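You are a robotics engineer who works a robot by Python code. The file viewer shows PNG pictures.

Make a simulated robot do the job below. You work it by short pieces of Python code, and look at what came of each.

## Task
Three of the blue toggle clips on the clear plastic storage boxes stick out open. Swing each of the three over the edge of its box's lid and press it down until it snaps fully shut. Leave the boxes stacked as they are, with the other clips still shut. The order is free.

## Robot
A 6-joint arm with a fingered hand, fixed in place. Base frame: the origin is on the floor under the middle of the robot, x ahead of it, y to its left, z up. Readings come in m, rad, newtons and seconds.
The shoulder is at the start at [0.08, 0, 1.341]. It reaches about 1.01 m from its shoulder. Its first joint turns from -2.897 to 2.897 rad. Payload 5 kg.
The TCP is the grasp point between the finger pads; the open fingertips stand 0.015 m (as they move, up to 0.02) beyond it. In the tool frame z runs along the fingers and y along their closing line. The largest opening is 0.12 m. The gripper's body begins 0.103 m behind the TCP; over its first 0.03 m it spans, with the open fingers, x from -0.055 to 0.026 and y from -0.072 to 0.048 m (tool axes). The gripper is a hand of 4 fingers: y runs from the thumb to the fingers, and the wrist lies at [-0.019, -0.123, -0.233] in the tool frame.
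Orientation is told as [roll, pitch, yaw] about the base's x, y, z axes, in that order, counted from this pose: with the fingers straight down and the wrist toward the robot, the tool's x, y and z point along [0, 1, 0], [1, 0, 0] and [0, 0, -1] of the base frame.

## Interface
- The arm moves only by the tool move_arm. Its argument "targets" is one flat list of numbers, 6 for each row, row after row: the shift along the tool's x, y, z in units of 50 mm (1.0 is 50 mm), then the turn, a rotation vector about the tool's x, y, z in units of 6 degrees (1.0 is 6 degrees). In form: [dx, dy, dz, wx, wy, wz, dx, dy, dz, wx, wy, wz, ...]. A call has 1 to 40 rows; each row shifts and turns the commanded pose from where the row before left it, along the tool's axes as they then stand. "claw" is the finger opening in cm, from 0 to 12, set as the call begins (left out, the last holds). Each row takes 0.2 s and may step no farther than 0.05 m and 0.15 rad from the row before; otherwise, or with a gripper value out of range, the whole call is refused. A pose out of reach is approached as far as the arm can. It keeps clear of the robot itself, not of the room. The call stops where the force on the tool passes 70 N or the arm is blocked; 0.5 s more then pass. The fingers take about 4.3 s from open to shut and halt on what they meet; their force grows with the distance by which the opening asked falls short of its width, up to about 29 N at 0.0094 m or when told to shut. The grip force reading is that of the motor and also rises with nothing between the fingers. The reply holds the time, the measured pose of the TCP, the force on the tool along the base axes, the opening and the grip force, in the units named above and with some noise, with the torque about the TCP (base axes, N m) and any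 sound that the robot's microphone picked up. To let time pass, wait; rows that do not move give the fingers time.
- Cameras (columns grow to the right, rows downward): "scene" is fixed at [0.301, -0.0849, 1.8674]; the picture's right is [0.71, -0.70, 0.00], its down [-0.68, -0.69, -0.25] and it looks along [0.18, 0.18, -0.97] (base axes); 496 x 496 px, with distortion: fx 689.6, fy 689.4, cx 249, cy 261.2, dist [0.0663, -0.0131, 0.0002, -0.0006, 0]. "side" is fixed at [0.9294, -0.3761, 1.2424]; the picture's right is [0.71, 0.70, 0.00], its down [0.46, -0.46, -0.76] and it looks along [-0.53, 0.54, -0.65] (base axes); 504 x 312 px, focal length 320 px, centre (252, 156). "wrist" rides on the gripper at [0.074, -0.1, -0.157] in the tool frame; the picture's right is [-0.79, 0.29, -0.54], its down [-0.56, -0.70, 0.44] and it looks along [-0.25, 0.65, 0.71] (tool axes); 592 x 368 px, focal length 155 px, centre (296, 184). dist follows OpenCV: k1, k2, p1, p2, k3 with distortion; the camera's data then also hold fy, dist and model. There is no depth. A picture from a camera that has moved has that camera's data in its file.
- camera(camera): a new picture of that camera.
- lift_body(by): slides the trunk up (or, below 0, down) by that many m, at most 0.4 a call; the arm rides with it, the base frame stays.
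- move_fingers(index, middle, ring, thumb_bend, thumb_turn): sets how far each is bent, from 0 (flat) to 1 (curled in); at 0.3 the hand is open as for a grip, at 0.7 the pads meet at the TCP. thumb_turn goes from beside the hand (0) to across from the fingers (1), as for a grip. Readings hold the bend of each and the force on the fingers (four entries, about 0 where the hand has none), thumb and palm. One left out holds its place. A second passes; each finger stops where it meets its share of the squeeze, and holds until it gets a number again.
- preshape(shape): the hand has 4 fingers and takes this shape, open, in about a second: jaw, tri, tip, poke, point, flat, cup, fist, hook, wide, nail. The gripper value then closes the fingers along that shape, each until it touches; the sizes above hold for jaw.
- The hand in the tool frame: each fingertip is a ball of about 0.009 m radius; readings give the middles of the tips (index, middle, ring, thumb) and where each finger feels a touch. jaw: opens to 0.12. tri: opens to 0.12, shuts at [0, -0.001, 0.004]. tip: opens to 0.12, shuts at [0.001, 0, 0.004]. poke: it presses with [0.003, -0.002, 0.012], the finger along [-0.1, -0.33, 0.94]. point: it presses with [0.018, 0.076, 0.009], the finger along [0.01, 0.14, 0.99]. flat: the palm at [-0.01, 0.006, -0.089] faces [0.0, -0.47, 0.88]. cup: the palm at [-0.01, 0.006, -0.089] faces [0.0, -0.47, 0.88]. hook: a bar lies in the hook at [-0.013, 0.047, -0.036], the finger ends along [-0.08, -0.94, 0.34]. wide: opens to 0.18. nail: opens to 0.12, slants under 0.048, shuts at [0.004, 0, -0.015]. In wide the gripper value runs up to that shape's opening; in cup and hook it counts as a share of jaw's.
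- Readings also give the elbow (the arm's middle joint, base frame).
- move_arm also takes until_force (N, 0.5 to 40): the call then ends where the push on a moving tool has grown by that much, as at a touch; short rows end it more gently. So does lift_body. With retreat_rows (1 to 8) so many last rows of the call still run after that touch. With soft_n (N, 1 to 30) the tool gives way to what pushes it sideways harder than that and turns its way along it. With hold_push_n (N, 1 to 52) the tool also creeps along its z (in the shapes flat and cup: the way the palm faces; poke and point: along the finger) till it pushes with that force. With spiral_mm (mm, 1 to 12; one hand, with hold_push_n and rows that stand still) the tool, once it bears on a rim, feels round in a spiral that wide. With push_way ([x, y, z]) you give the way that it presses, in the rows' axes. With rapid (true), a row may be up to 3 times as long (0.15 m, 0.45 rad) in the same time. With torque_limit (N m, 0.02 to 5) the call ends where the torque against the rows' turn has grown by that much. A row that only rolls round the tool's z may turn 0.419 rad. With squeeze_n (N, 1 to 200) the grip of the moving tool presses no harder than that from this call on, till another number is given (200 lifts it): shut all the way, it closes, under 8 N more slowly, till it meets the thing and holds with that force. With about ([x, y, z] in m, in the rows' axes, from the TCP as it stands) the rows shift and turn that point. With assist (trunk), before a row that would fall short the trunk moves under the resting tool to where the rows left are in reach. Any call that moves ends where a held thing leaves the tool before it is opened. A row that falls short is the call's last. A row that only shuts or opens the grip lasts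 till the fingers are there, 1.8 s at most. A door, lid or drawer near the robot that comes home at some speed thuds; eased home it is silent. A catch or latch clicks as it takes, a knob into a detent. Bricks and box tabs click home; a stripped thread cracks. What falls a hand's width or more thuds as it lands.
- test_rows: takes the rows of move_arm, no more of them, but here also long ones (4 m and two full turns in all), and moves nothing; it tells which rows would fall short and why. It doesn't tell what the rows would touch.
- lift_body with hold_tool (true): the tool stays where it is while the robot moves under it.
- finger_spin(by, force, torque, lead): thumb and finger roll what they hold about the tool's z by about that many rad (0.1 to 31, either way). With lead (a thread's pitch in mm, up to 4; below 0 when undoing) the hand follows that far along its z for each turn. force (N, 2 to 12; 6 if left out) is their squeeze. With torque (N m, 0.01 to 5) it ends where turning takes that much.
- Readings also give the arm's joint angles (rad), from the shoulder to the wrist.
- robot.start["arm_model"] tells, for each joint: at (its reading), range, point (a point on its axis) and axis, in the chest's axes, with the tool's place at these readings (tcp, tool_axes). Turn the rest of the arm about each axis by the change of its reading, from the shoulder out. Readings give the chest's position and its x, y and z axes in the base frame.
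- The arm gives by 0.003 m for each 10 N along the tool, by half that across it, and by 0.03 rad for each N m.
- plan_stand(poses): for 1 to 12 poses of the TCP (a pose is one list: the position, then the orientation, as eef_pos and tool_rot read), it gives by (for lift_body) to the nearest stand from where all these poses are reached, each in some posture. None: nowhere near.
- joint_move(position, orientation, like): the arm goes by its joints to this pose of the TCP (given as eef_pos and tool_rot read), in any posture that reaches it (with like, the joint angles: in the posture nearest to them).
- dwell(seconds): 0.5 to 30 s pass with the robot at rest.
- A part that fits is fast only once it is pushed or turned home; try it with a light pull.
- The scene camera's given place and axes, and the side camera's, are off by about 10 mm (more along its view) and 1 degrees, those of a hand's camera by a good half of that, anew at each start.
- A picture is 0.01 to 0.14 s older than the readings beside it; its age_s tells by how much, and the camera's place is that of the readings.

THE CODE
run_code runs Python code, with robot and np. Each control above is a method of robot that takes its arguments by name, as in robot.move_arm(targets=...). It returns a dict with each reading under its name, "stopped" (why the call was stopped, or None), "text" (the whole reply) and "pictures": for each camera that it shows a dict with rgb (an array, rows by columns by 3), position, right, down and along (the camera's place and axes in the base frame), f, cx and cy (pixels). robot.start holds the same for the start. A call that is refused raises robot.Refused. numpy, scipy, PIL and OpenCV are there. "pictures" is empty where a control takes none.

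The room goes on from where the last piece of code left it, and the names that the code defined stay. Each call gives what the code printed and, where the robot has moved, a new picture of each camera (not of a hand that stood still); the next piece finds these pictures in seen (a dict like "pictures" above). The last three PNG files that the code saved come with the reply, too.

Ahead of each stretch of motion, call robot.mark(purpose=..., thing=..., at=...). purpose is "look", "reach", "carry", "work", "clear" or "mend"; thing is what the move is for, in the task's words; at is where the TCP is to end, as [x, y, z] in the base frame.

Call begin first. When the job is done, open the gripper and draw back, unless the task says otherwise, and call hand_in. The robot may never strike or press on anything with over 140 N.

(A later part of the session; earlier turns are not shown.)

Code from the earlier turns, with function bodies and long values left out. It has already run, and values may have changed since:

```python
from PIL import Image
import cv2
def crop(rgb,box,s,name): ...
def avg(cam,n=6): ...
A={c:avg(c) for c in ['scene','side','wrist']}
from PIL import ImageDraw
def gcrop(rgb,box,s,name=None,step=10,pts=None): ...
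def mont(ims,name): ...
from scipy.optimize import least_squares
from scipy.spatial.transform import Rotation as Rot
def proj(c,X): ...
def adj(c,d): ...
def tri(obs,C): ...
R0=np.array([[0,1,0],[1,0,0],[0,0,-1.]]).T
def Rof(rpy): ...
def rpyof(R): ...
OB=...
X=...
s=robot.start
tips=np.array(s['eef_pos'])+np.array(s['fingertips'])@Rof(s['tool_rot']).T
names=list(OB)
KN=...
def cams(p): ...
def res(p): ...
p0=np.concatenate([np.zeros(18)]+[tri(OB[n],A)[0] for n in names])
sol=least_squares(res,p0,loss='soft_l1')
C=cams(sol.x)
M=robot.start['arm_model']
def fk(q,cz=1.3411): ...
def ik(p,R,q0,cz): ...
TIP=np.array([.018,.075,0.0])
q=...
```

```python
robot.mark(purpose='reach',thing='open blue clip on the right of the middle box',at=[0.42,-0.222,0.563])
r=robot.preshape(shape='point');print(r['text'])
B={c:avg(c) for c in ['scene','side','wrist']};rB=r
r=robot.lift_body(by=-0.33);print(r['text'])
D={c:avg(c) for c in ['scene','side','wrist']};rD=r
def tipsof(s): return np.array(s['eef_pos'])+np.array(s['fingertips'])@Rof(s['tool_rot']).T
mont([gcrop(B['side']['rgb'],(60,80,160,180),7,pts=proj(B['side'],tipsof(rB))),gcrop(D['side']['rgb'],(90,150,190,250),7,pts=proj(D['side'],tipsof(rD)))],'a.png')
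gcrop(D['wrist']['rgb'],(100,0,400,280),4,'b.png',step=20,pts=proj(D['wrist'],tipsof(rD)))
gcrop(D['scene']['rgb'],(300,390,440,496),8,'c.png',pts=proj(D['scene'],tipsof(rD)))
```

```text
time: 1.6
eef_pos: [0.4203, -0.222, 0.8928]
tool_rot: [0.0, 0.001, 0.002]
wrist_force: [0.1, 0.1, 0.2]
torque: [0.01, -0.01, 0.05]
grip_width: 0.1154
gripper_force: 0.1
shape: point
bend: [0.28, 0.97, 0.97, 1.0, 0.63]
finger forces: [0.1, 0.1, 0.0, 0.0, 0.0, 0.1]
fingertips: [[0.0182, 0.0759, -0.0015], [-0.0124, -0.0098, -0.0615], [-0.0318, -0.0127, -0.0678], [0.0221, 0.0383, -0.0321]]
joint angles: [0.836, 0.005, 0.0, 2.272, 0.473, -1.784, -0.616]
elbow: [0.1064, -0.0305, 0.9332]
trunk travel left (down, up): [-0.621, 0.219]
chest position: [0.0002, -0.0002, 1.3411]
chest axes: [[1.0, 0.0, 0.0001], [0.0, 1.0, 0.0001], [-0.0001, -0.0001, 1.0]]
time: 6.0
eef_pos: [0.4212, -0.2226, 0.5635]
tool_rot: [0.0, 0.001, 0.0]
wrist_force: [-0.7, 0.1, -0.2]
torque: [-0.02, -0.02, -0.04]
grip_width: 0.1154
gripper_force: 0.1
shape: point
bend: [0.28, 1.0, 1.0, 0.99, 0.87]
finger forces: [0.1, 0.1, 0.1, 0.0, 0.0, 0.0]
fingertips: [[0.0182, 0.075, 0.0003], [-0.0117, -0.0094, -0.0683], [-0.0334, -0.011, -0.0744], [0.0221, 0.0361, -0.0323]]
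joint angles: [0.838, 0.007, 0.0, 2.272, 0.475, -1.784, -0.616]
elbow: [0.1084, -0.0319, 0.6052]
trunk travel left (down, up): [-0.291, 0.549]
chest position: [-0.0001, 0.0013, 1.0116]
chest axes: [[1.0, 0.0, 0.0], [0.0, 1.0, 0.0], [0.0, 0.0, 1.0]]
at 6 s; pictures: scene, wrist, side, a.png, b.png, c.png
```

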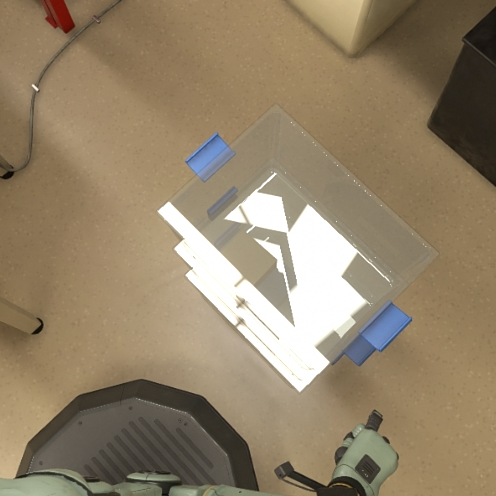

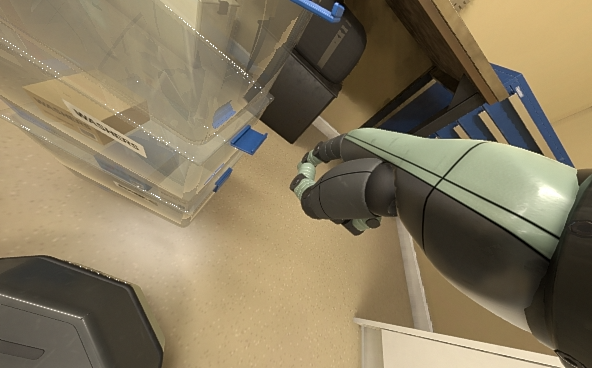

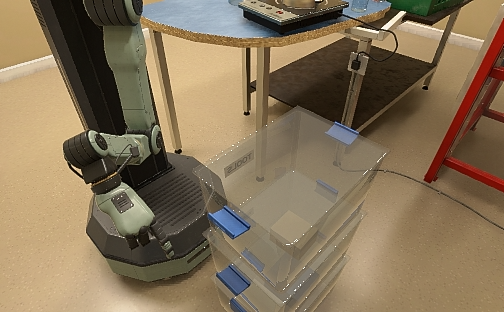

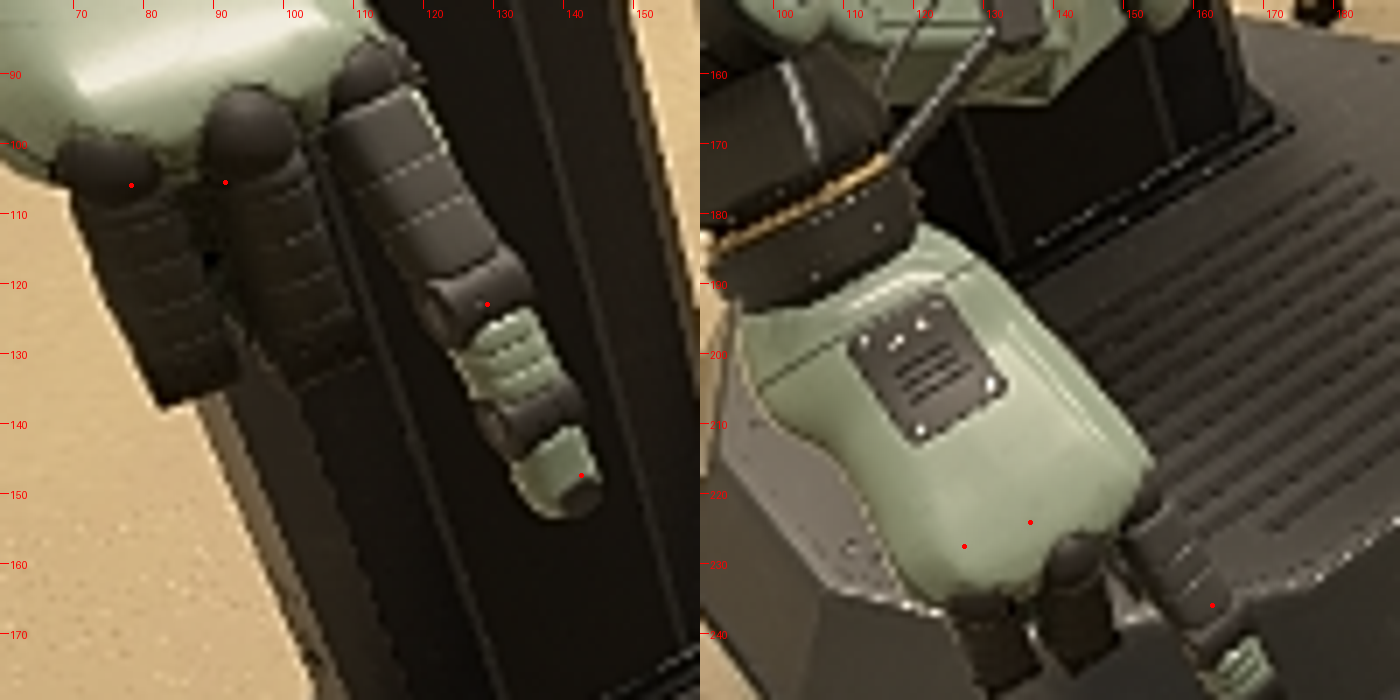

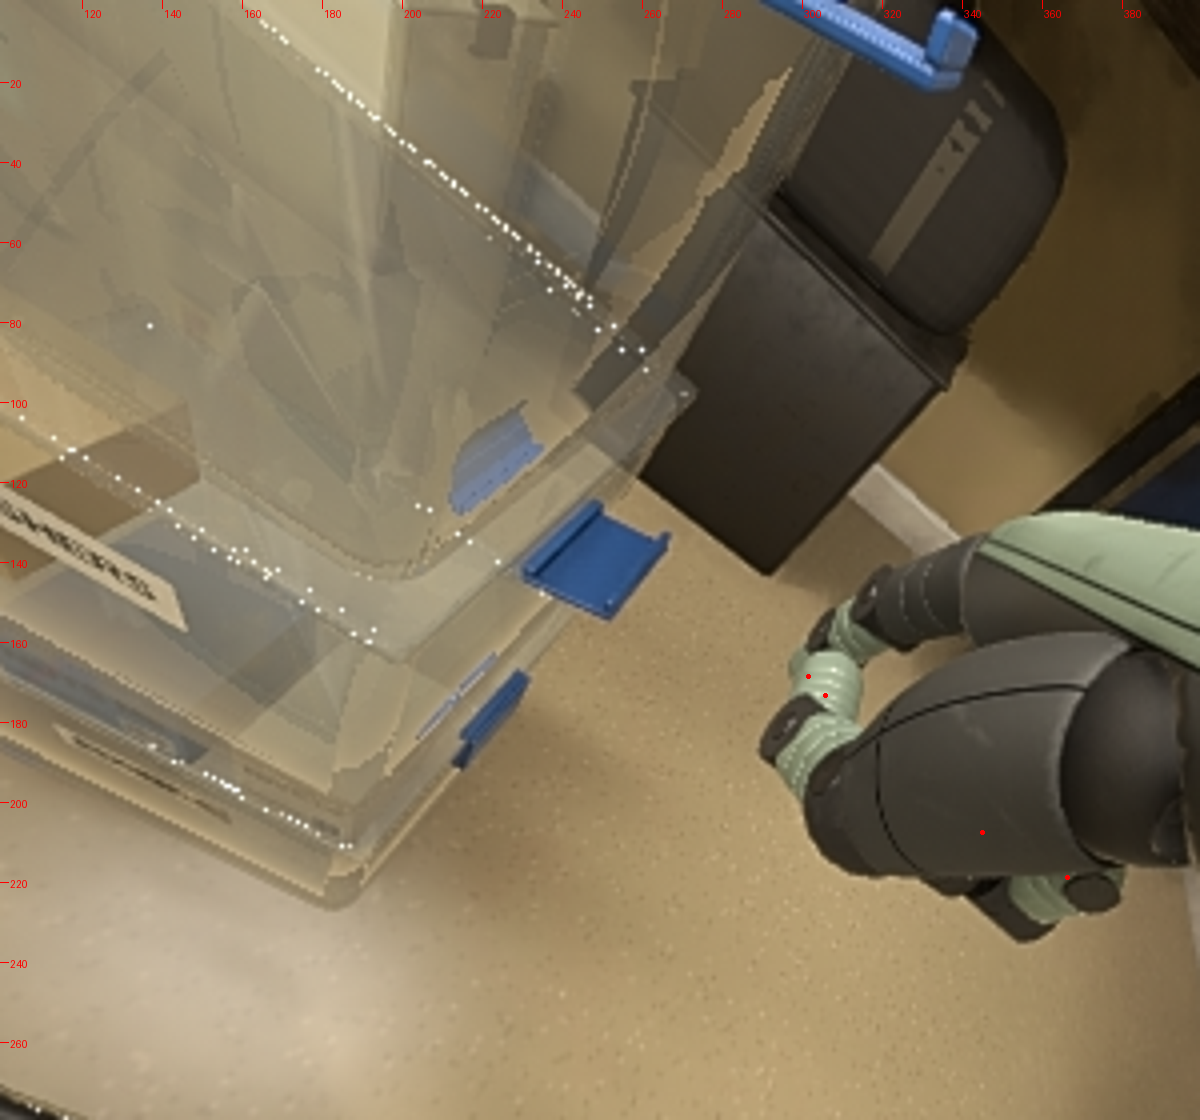

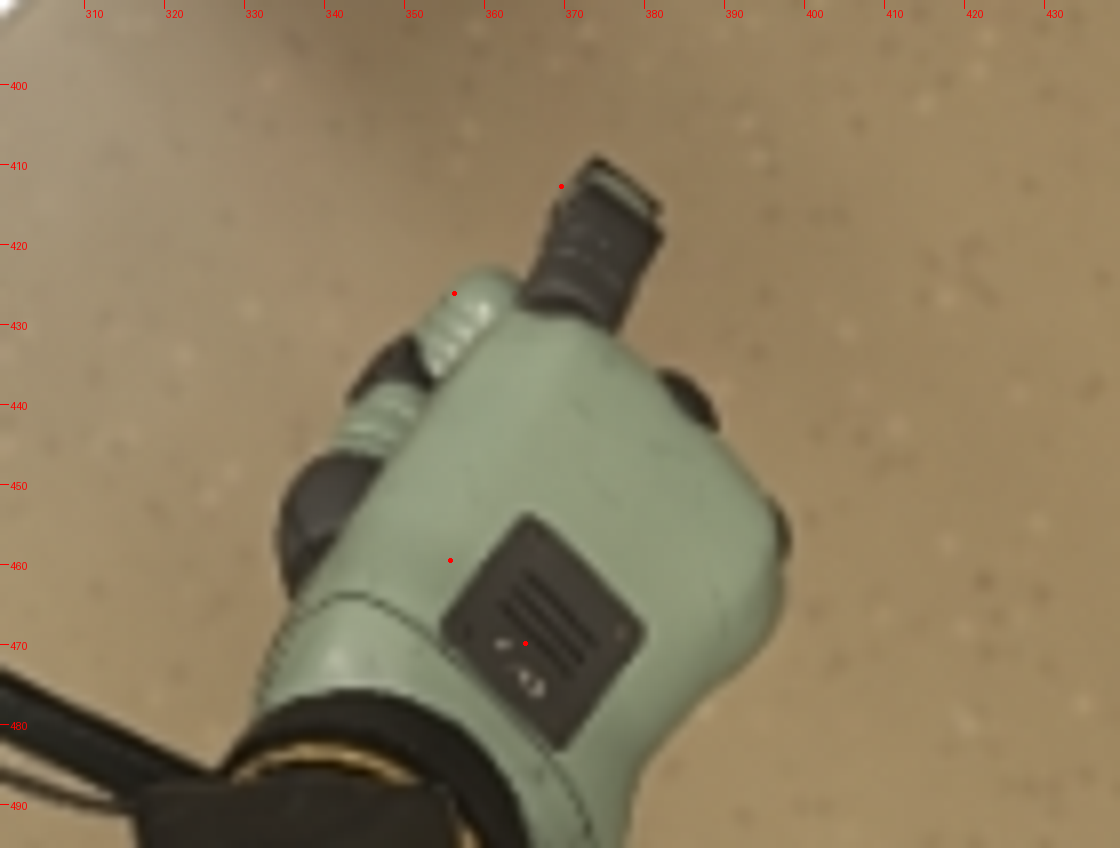

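```python
from scipy.spatial.transform import Slerp
from scipy.interpolate import CubicSpline
def Rh(th,yaw=0): return Rot.from_euler('z',yaw,degrees=True).as_matrix()@Rof([np.radians(th),0,0])
def pose(r): return np.array(r['eef_pos']),Rof(r['tool_rot'])
def mkrows(p,R,poses):
    out=[]
    for p2,R2 in poses:
        out+=list(R.T@(p2-p)/.05)+list(Rot.from_matrix(R.T@R2).as_rotvec()/np.radians(6));p,R=p2,R2
    return [float(x) for x in out]
def tp(t,R): return np.array(t)-R@TIP,R
def ease(n):
    v=np.minimum(np.minimum(np.arange(n)+1,n-np.arange(n)),2.5);return np.cumsum(v)/v.sum()
def show(r):
    print('t',r['time'],'stop',r['stopped'],'tip',tipsof(r)[0],'F',r['wrist_force'],'ff',r['finger forces'],'idx',r['fingertips'][0],'q',r['joint angles'])
    for l in r['text'].split('\n'):
        if l.split(':')[0] not in robot.start: print('   ',l)
p,R=pose(r);t0=p+R@TIP
RR=Rh(72,8);t1=np.array([.598,-.165,.437])
sl=Slerp([0,1],Rot.from_matrix([R,RR]))
ps=[tp(t0+(t1-t0)*s,sl(min(s,1)).as_matrix()) for s in ease(11)]
rows=mkrows(p,R,ps)
tt=robot.test_rows(targets=rows);print(tt['text'])
```

```text
would fall short: row 11 (row 11: the arm is stretched; short by 0.008 m and 0.052 rad; the last pose is in reach with the trunk moved by -0.15 m; with assist the robot looks for a place from which the rows are in reach)
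fingertips at the last pose, as now bent (base frame): [[0.597, -0.164, 0.436], [0.524, -0.249, 0.429], [0.524, -0.261, 0.41], [0.563, -0.199, 0.45]]
at 6 s; pictures: scene, wrist, side
```

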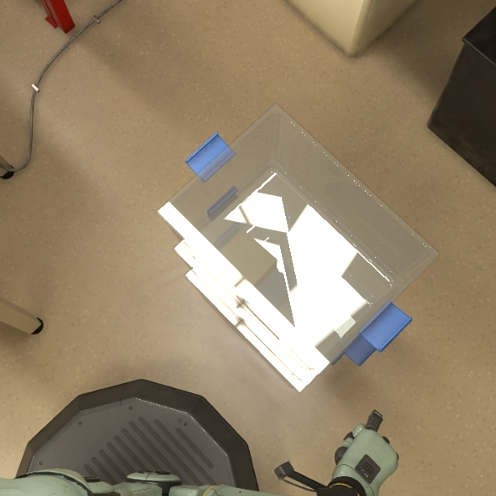

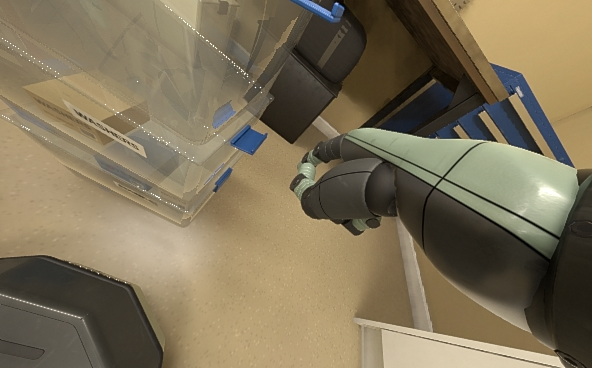

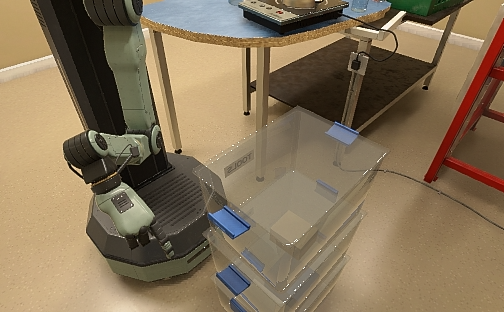

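```python
robot.mark(purpose='reach',thing='open blue clip on the right of the middle box',at=[float(x) for x in tp(t1,RR)[0]])
r=robot.lift_body(by=-0.06);show(r)
p,R=pose(r);t0=p+R@TIP
sl=Slerp([0,1],Rot.from_matrix([R,RR]))
ps=[tp(t0+(t1-t0)*s,sl(min(s,1)).as_matrix()) for s in ease(11)]
rows=mkrows(p,R,ps)
tt=robot.test_rows(targets=rows);print(tt['text'])
if not tt['text'].startswith('would fall short'):
    r=robot.move_arm(targets=rows);show(r);print(r['eef_pos'],r['tool_rot'],ps[-1][0],rpyof(RR))
    E={c:avg(c) for c in ['scene','side','wrist']};rE=r
    mont([gcrop(E['side']['rgb'],(170,240,270,312),8,pts=proj(E['side'],tipsof(rE))),gcrop(E['scene']['rgb'],(325,310,425,410),8,pts=proj(E['scene'],tipsof(rE)))],'a.png')
    mont([gcrop(D['wrist']['rgb'],(200,110,280,200),9),gcrop(E['wrist']['rgb'],(230,110,330,210),8,pts=proj(E['wrist'],tipsof(rE)))],'b.png')
    gcrop(D['wrist']['rgb'],(280,0,360,40),12,'c.png')
```

```text
t 7.3 stop None tip [ 0.4948 -0.2024  0.5023] F [0.0, 0.3, 0.2] ff [0.0, 0.0, 0.0, 0.0, 0.1, 0.0] idx [0.0182, 0.075, 0.0003] q [0.836, 0.005, 0.0, 2.272, 0.475, -1.784, -0.616]
every row is in reach
fingertips at the last pose, as now bent (base frame): [[0.599, -0.166, 0.437], [0.526, -0.251, 0.43], [0.525, -0.264, 0.411], [0.564, -0.201, 0.451]]
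t 10.0 stop None tip [ 0.5998 -0.1653  0.4384] F [0.7, -0.7, 0.5] ff [0.0, 0.0, 0.1, 0.1, 0.1, 0.1] idx [0.0182, 0.075, 0.0003] q [0.874, 0.559, 0.0, 0.661, 1.213, -1.796, -0.635]
    joints allow a turn about the tool's z of: [1.222, -0.175]
[0.5265, -0.1817, 0.4207] [1.255, -0.007, 0.141] [ 0.5245 -0.1809  0.4199] [1.2566 0.     0.1396]
at 10 s; pictures: scene, wrist, side, a.png, b.png, c.png
```

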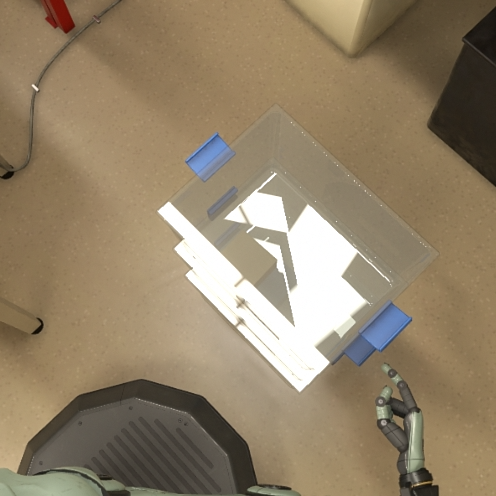

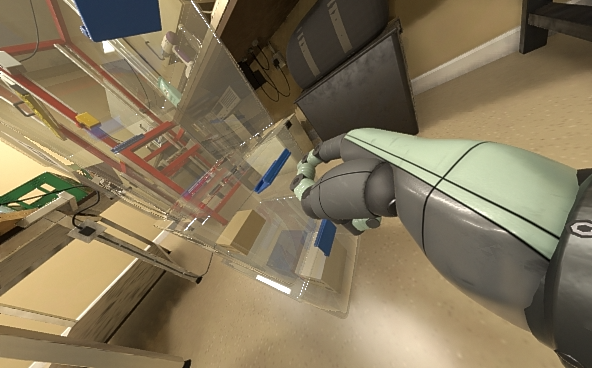

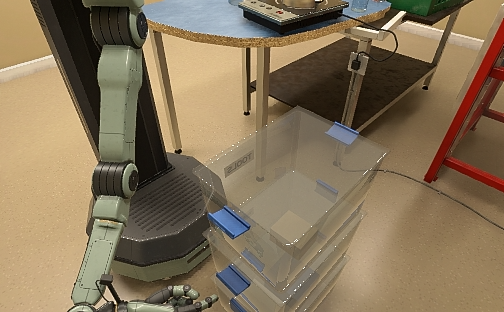

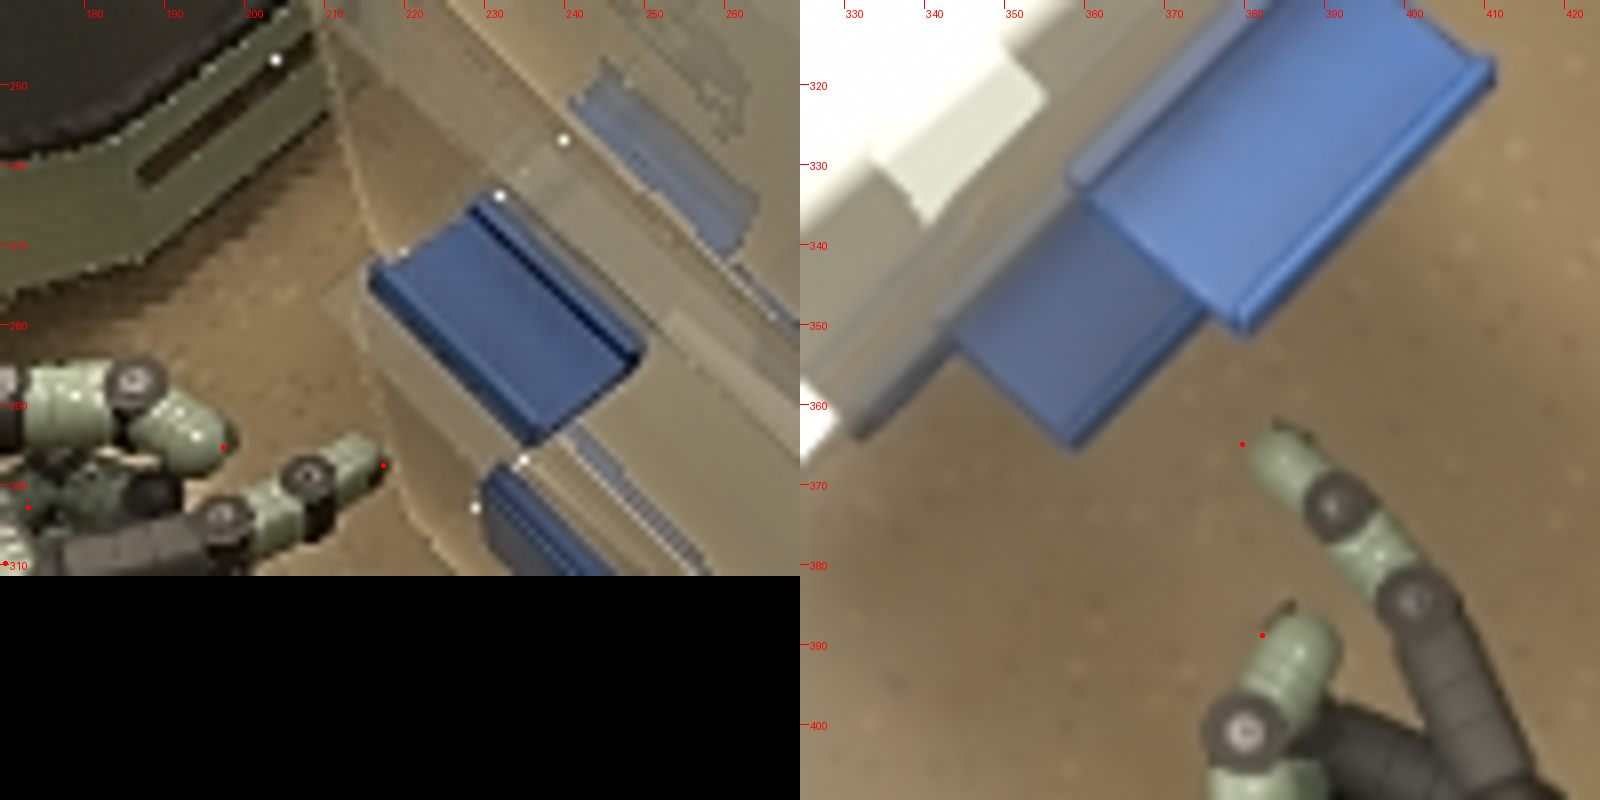

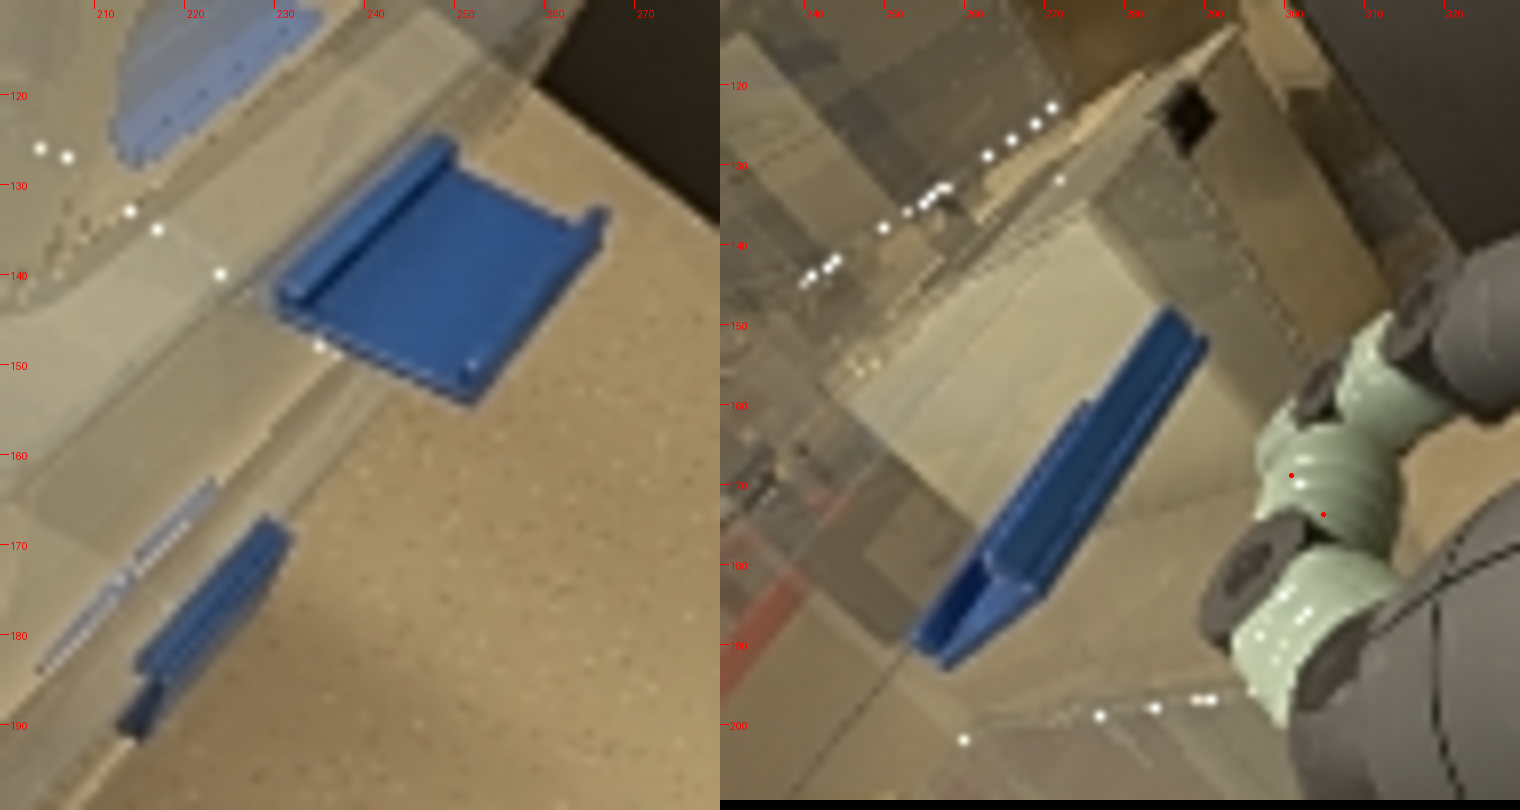

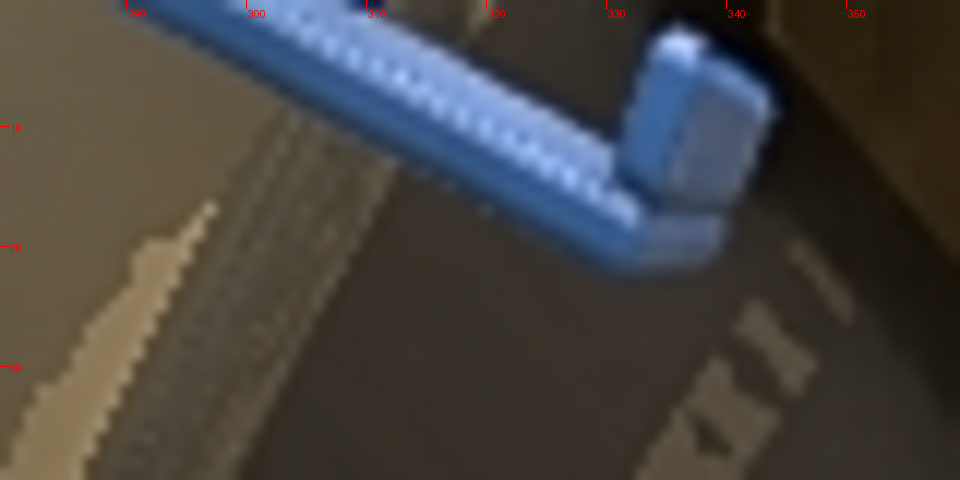

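```python
W={'wrist':(A['wrist'],robot.start),'wD':(D['wrist'],rD),'wE':(E['wrist'],rE)}
OB['MRtipF'].update(wD=(266,133),wE=(285.7,147.7));OB['MRtipN'].update(wD=(251.7,149.7),wE=(263,179))
OB['MRhF'].update(wD=(248.5,125),wE=(275,159.5));OB['MRhN'].update(wD=(231.5,141.5),wE=(254.3,188.5))
OB['MRbotN']=dict(wD=(251.7,154.5),wE=(269,184.3),side=(215.8,275))
OB['MRbotF']=dict(wD=(266.5,137),wE=(290.5,152),side=(236,295.3))
OB['MRhbN']=dict(wD=(229.8,144.5),wE=(257.5,193))
OB['TRtipN'].update(wD=(336,3))
OB['TRbotN']=dict(wD=(332,22),side=(207.3,217),wrist=(240.5,174),scene=(380,351.8))
KN=[('side',tips[0],(132,149)),('side',tips[1],(120.5,156)),('side',tips[2],(107,160)),
 ('scene',tipsof(rE)[0],(384,366.3)),('scene',tipsof(rE)[3],(387,390.5)),('side',tipsof(rE)[0],(214,296.7)),('side',tipsof(rE)[3],(194,294.5)),
 ('side',tipsof(rB)[0],(138.5,147.5)),('scene',tipsof(rD)[3],(360,427.5)),
 ('wrist',tips[0],(304.5,174.5)),('wrist',tips[1],(316,183)),('wrist',tips[3],(277,277))]
def wadj(c,rr,d):
    R=Rof(rr['tool_rot']);return adj(c,np.r_[R@d[:3],R@d[3:]])
def cams(p):
    C={'scene':adj(A['scene'],p[:6]),'side':adj(A['side'],p[6:12])}
    for k,(c,rr) in W.items():C[k]=wadj(c,rr,p[12:18])
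    return C
def res(p):
    C=cams(p);X=dict(zip(names,p[18:].reshape(-1,3)));r=[]
    for n in names:
        for k,v in OB[n].items(): r+=list((proj(C[k],X[n])[0]-v)/(1.5 if n[0]=='L' else .7))
    for k,x,v in KN: r+=list((proj(C[k],x)[0]-v)/(3 if k=='wrist' else 1))
    r+=list(p[:18]/np.array(([.007]*3+[.012]*3)*2+[.004]*3+[.007]*3))
    for a,b in [('TRtipF','TRtipN'),('TRhF','TRhN'),('MRtipF','MRtipN'),('MRhF','MRhN'),('TLtipF','TLtipN'),('MLtopF','MLtopN'),('L++','L-+'),('L++','L+-'),('L+-','L--')]:
        r.append((X[a][2]-X[b][2])/.001)
    return np.array(r)
def solve():
    global names,sol,C,X
    names=list(OB);C=cams(np.zeros(18))
    p0=np.concatenate([np.zeros(18)]+[tri(OB[n],C)[0] for n in names])
    sol=least_squares(res,p0,loss='soft_l1');print(sol.cost,sol.x[:18].reshape(3,6))
    X=dict(zip(names,sol.x[18:].reshape(-1,3)));C=cams(sol.x)
    for n,x in X.items():print(n,x,np.abs(tri(OB[n],C)[1]).max().round(1))
solve()
```

```text
18.580075255574776 [[ 0.0065  0.0012  0.0013  0.0043  0.0072  0.0027]
 [ 0.0021  0.0043 -0.0015 -0.0027 -0.0028 -0.0031]
 [-0.0033  0.001   0.0078 -0.0051 -0.0031  0.0062]]
TRtipF [ 0.6389 -0.1246  0.7042] 0.5
TRtipN [ 0.5605 -0.124   0.7042] 0.6
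TRhF [ 0.639  -0.0799  0.6891] 0.3
TRhN [ 0.5608 -0.0802  0.6889] 0.3
MRtipN [ 0.5612 -0.1245  0.4589] 0.7
MRtipF [ 0.6376 -0.1255  0.4587] 0.5
MRhF [ 0.6383 -0.0808  0.4448] 0.5
MRhN [ 0.561  -0.0812  0.4448] 0.3
TLtipF [0.6408 0.3531 0.7032] 0.6
TLtipN [0.5613 0.3538 0.703 ] 0.4
MLtopF [0.641  0.3077 0.4872] 0.3
MLtopN [0.5606 0.3091 0.487 ] 0.5
L++ [0.7459 0.3121 0.729 ] 4.1
L-+ [0.4559 0.3101 0.729 ] 0.2
L+- [ 0.7462 -0.0831  0.729 ] 0.7
L-- [ 0.4526 -0.0823  0.7289] 0.0
MRbotN [ 0.5599 -0.1286  0.4478] 0.4
MRbotF [ 0.6381 -0.1294  0.4481] 0.4
MRhbN [ 0.5597 -0.0805  0.4349] 0.1
TRbotN [ 0.5614 -0.1296  0.6923] 0.3
at 10 s; pictures: none, as the robot has not moved
```

```python
def arcpt(H,s,a,rho,off=.013):
    a=np.radians(a);return np.array([H[0],H[1]+s*(rho*np.cos(a)+off*np.sin(a)),H[2]+rho*np.sin(a)-off*np.cos(a)])
HM=np.array([.599,-.081,.439])
cmd=ps[-1]
pts=[np.array([.599,-.148,.432]),np.array([.599,-.131,.428])]+[arcpt(HM,-1,a,.037+.003*a/90) for a in (8,20,32,44,56,66,74,80,85,90)]
ps=[tp(t,RR) for t in pts]
robot.mark(purpose='work',thing='open blue clip on the right of the middle box',at=[float(x) for x in ps[-1][0]])
r=robot.move_arm(targets=mkrows(pose(r)[0],RR,ps),until_force=8);show(r);print(pts[-1])
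F={c:avg(c,4) for c in ['scene','side','wrist']};rF=r
mont([gcrop(F['side']['rgb'],(190,235,290,312),7),gcrop(F['wrist']['rgb'],(240,110,340,210),8)],'a.png')
```

```text
t 14.9 stop None tip [ 0.6002 -0.0995  0.479 ] F [-1.6, -6.4, 1.0] ff [6.3, 0.0, 0.1, 0.0, 0.1, 0.1] idx [0.0168, 0.0763, -0.0009] q [0.791, 0.312, 0.0, 1.196, 1.299, -1.791, -0.321]
    touch: [[0.0229, 0.0835, 0.0074], -, -, -]
    joints allow a turn about the tool's z of: [1.047, -0.698]
    heard: click
[ 0.599 -0.094  0.479]
at 15 s; pictures: scene, wrist, side, a.png
```

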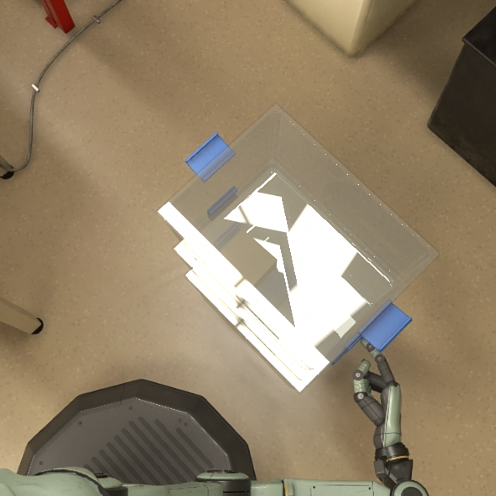

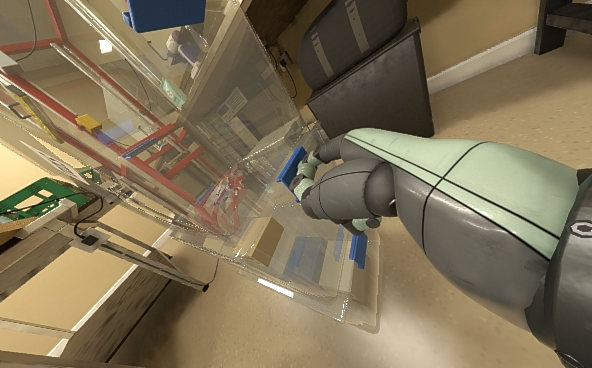

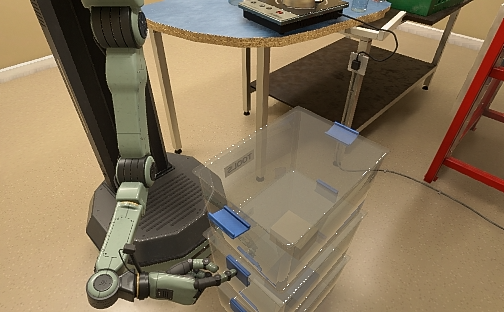

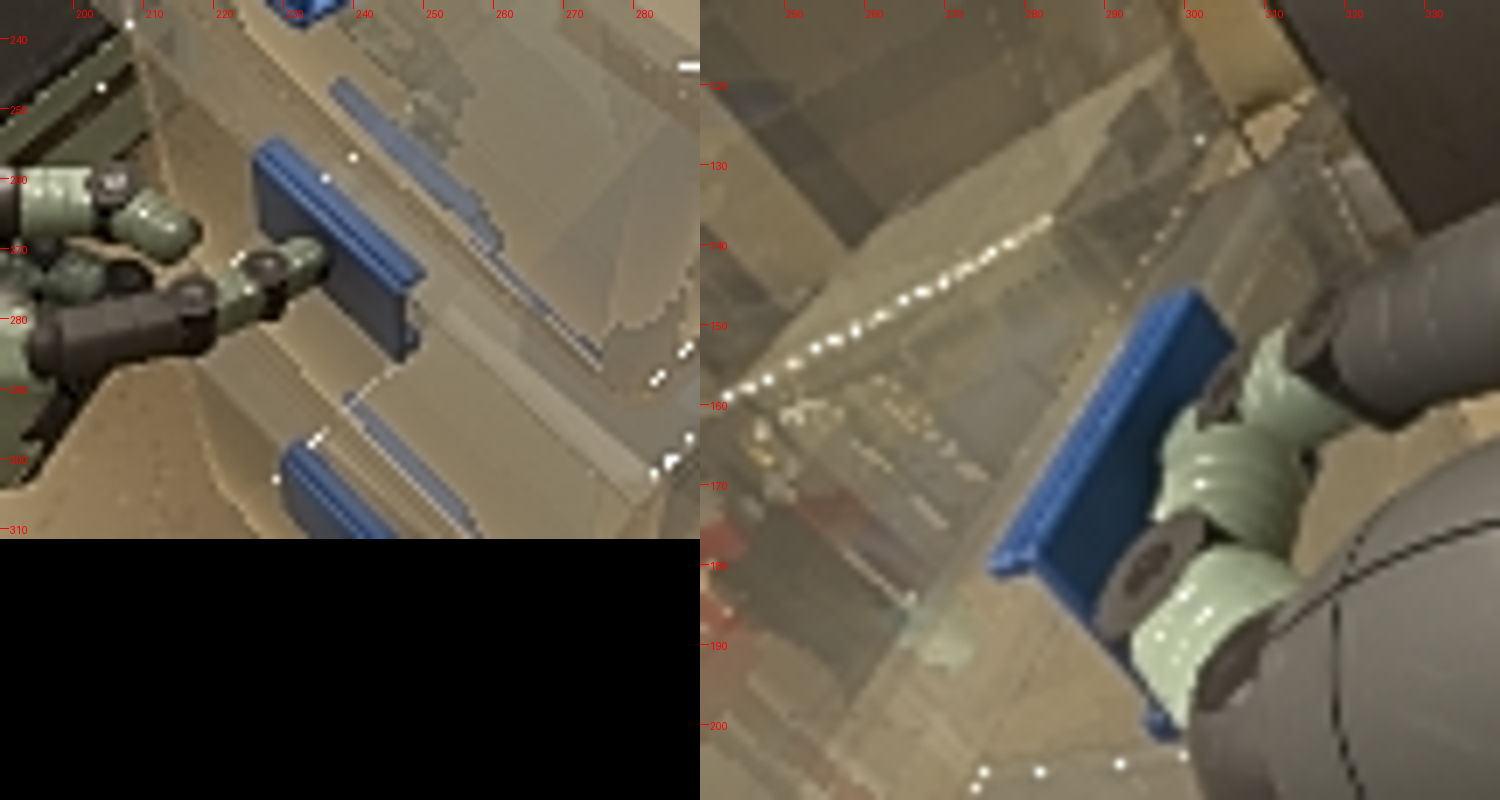

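```python
W['wF']=(F['wrist'],rF);C=cams(sol.x)
for n,o in dict(topN=dict(side=(225.5,256.5),wF=(280,179)),topF=dict(side=(247,276),wF=(301.5,145.5)),lipN=dict(side=(229,254.5),wF=(275.5,180))).items(): print(n,*tri(o,C))
def onx(c,uv,x):
    s=least_squares(lambda v:proj(c,np.r_[x,v])[0]-uv,[-.08,.45]);return np.r_[x,s.x]
print('botF',onx(C['side'],(246.5,286.3),.639),'topF',onx(C['side'],(247,276),.639))
print('botN',onx(C['wF'],(299,202),.560),'topN',onx(C['wF'],(280,179),.560))
print('lower clip topN',tri(dict(side=(229.5,299.5),wD=(217.3,185)),C),'botN',onx(C['wD'],(215,192),.56),onx(C['wD'],(217.3,185),.56))
mont([gcrop(F['side']['rgb'],(215,245,265,312),14),gcrop(E['wrist']['rgb'],(300,205,350,265),14)],'a.png')
mont([gcrop(A['scene']['rgb'],(320,290,420,380),8),gcrop(F['scene']['rgb'],(320,290,420,380),8)],'b.png')
def shift(a,b,box):
    f=lambda im:(im[box[1]:box[3],box[0]:box[2],2]-im[box[1]:box[3],box[0]:box[2],0]).astype(np.float32)
    return cv2.findTransformECC(f(a),f(b),np.eye(2,3,dtype=np.float32),cv2.MOTION_TRANSLATION)[1][:,2]
print(shift(A['scene']['rgb'],F['scene']['rgb'],(175,125,245,185)),shift(A['scene']['rgb'],F['scene']['rgb'],(200,183,245,222)))
```

```text
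topN [ 0.5604 -0.0898  0.4947] [ 0.0671 -0.6552  0.3542 -0.0514]
topF [ 0.6398 -0.09    0.4936] [-0.0138  0.0503 -0.0367  0.0045]
lipN [ 0.5619 -0.0788  0.494 ] [ 0.061  -0.8318  0.4607 -0.0687]
botF [ 0.639  -0.0916  0.4427] topF [ 0.639  -0.0892  0.4917]
botN [ 0.56   -0.086   0.4448] topN [ 0.56   -0.0897  0.495 ]
lower clip topN (array([ 0.5597, -0.09  ,  0.2469]), array([ 0.0714, -0.0485,  0.0524,  0.0653])) botN [ 0.56   -0.0918  0.1969] [ 0.56   -0.0897  0.2465]
[-0.1129 -0.1256] [-0.1658 -0.0219]
at 15 s; pictures: a.png, b.png
```

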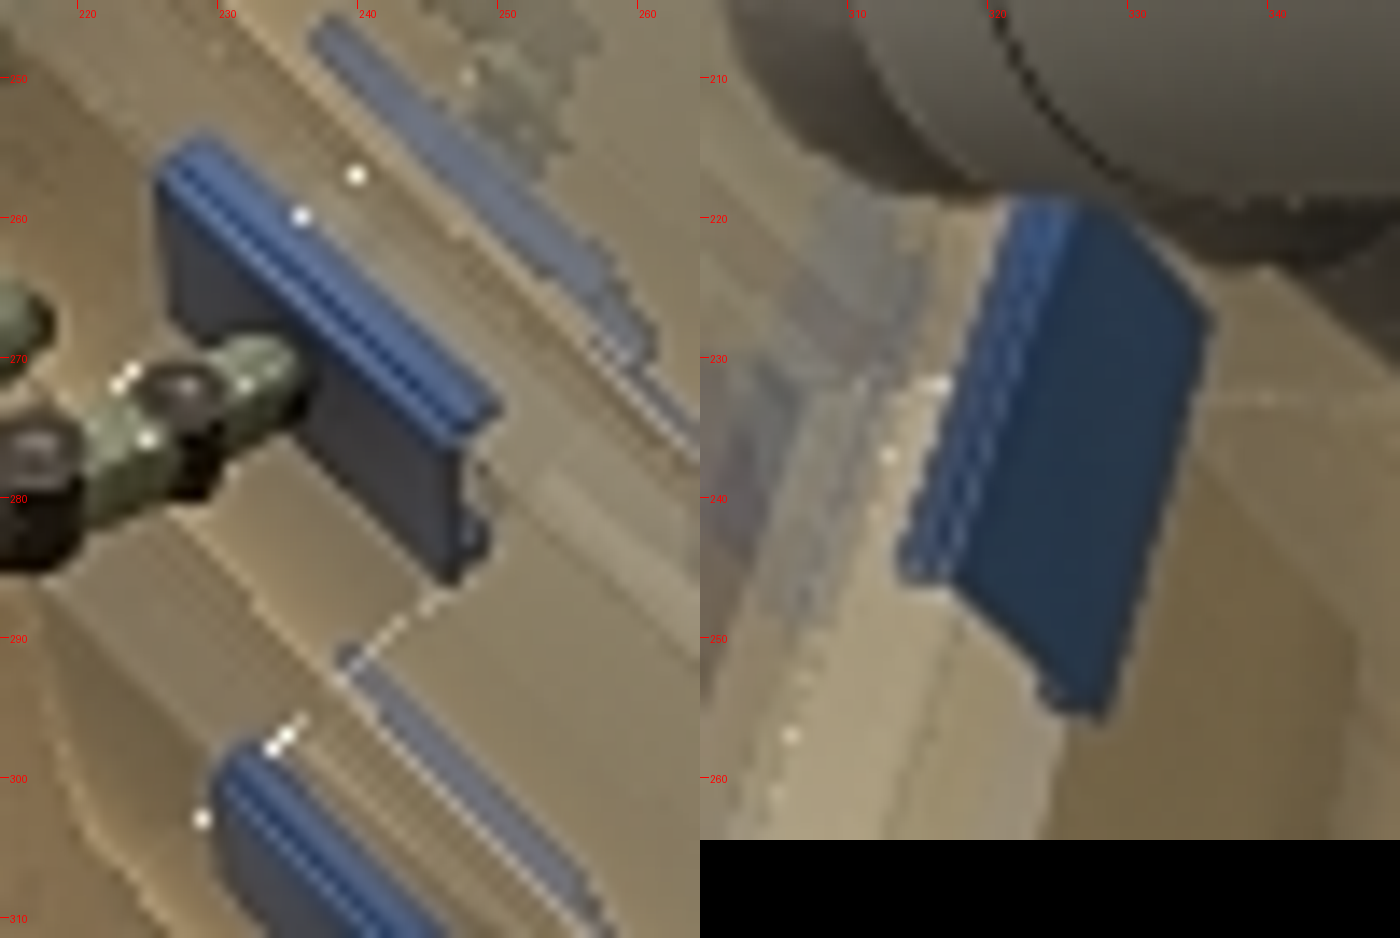

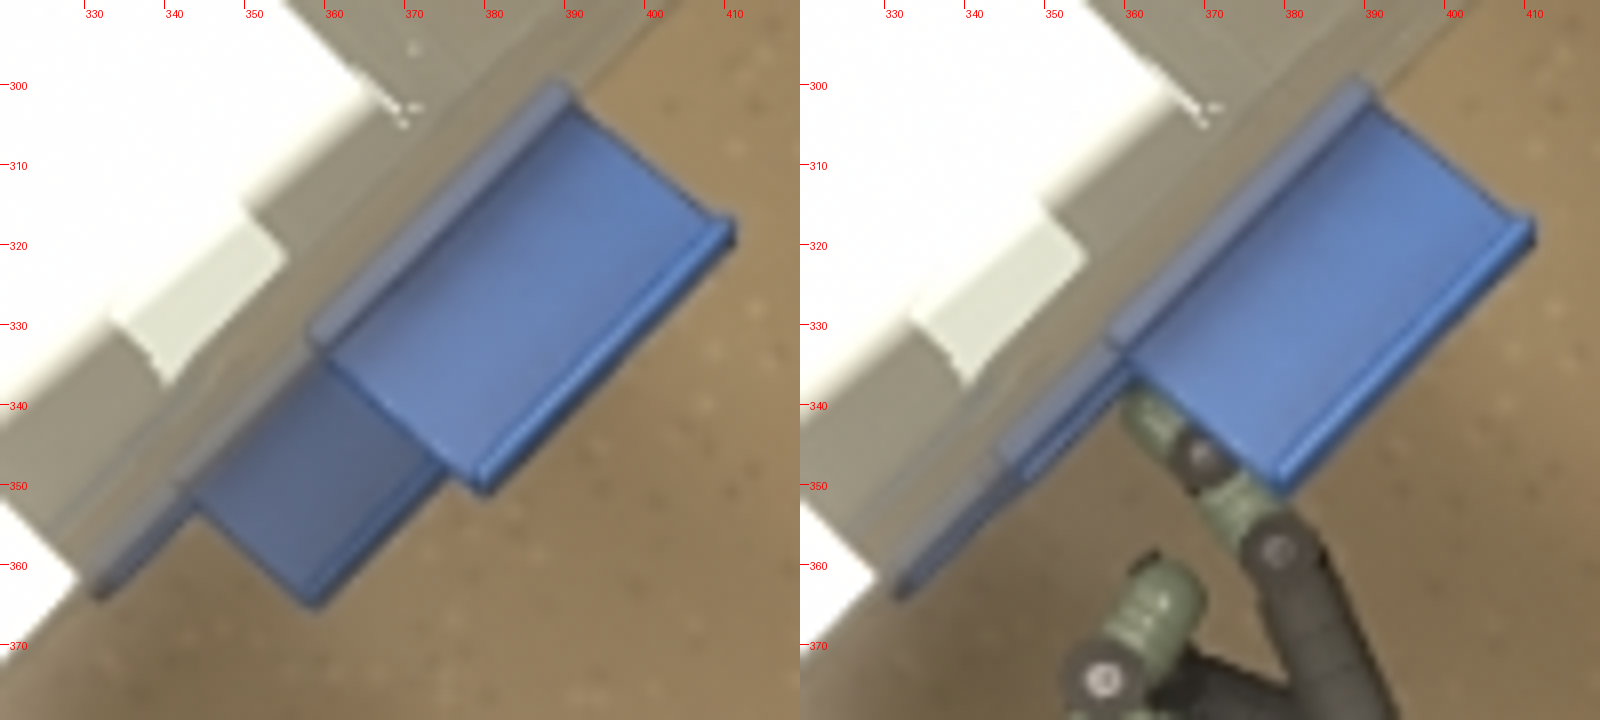

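```python
HT=np.array([.599,-.0815,.686]);HL=np.array([.595,.3105,.686])
for cz in (1.16,1.2):
  for th,yaw in [(-60,0),(-65,0),(-70,0),(-65,6),(-70,6)]:
    o=[]
    for t in [(.595,.385,.73),(.595,.375,.685),arcpt(HL,1,0,.037),arcpt(HL,1,90,.04)]:
        p_,R_=tp(t,Rh(th,yaw));q,e=ik(p_,R_,[-1.06,.6,0,1,-1.1,-1.8,.5],cz);o.append((round(q[3],2),round(q[5],2),round(e,3)))
    print(cz,th,yaw,np.array(o).tolist())
# table edge on the left, from the side camera
def onz(c,uv,z):
    s=least_squares(lambda v:proj(c,np.r_[v,z])[0]-uv,[.3,.4]);return np.r_[s.x,z]
foot=onz(C['side'],(260,179),0);print(foot)
print(onx(C['side'],(264,46),foot[0]))
for uv in [(140,22),(200,38),(260,42),(300,37),(345,24)]:print(onz(C['side'],uv,.74))
```

```text
1.16 -60 0 [[0.89, -1.92, 0.0], [0.79, -1.86, 0.0], [0.92, -1.86, 0.0], [1.2, -1.92, 0.0]]
1.16 -65 0 [[0.74, -1.92, 0.0], [0.6, -1.86, 0.0], [0.77, -1.86, 0.0], [1.1, -1.93, 0.0]]
1.16 -70 0 [[0.53, -1.91, 0.0], [0.21, -1.81, 0.002], [0.57, -1.86, 0.0], [0.99, -1.93, 0.0]]
1.16 -65 6 [[0.96, -1.86, 0.0], [0.86, -1.82, 0.0], [0.97, -1.81, 0.0], [1.24, -1.85, 0.0]]
1.16 -70 6 [[0.83, -1.87, 0.0], [0.7, -1.82, 0.0], [0.84, -1.82, 0.0], [1.16, -1.86, 0.0]]
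1.2 -60 0 [[0.73, -1.86, 0.0], [0.57, -1.79, 0.0], [0.74, -1.8, 0.0], [1.09, -1.88, 0.0]]
1.2 -65 0 [[0.51, -1.85, 0.0], [0.21, -1.74, 0.004], [0.52, -1.79, 0.0], [0.97, -1.89, 0.0]]
1.2 -70 0 [[0.21, -1.81, 0.006], [0.21, -1.76, 0.017], [0.21, -1.75, 0.006], [0.84, -1.89, 0.0]]
1.2 -65 6 [[0.81, -1.82, 0.0], [0.66, -1.76, 0.0], [0.8, -1.76, 0.0], [1.13, -1.82, 0.0]]
1.2 -70 6 [[0.64, -1.82, 0.0], [0.36, -1.74, 0.0], [0.62, -1.76, 0.0], [1.03, -1.83, 0.0]]
[0.0986 0.5448 0.    ]
[0.0986 0.549  0.74  ]
[-0.5003  0.354   0.74  ]
[-0.1482  0.4246  0.74  ]
[0.0592 0.5677 0.74  ]
[0.1416 0.7242 0.74  ]
[0.1902 0.9933 0.74  ]
at 15 s; pictures: none, as the robot has not moved
```

```python
cmd=ps[-1]
pts=[(.599,-.112,.479),(.599,-.138,.479),(.599,-.157,.479)]
ps=[tp(t,RR) for t in pts]
robot.mark(purpose='clear',thing='shut blue clip on the right of the middle box',at=[float(x) for x in ps[-1][0]])
r=robot.move_arm(targets=mkrows(cmd[0],RR,ps));show(r)
assert tipsof(r)[0][1]<-.152
robot.mark(purpose='reach',thing='open blue clip on the right of the top box',at=[float(x) for x in pose(r)[0]+[0,0,.205]])
r=robot.lift_body(by=.205);show(r);print(r['chest position'])
G={c:avg(c,4) for c in ['scene','side','wrist']};rG=r
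W['wG']=(G['wrist'],rG);C=cams(sol.x)
mont([gcrop(G['side']['rgb'],(170,190,290,312),7),gcrop(G['wrist']['rgb'],(230,110,330,210),8,pts=proj(C['wG'],np.array([X[k] for k in ['TRtipF','TRtipN','TRhN','TRbotN']])))],'a.png')
```

```text
t 16.1 stop None tip [ 0.5981 -0.1579  0.4786] F [0.2, 0.5, 0.1] ff [0.1, 0.0, 0.1, 0.0, 0.0, 0.0] idx [0.0185, 0.0749, 0.0001] q [0.866, 0.461, 0.0, 0.96, 1.26, -1.852, -0.431]
    joints allow a turn about the tool's z of: [1.047, -0.349]
t 19.2 stop None tip [ 0.5985 -0.1579  0.6824] F [0.0, -0.6, -0.6] ff [0.0, 0.1, 0.0, 0.0, 0.0, 0.0] idx [0.0185, 0.0749, 0.0001] q [0.867, 0.461, 0.0, 0.96, 1.26, -1.852, -0.431]
[0.0007, -0.0014, 1.1559]
at 19 s; pictures: scene, wrist, side, a.png
```

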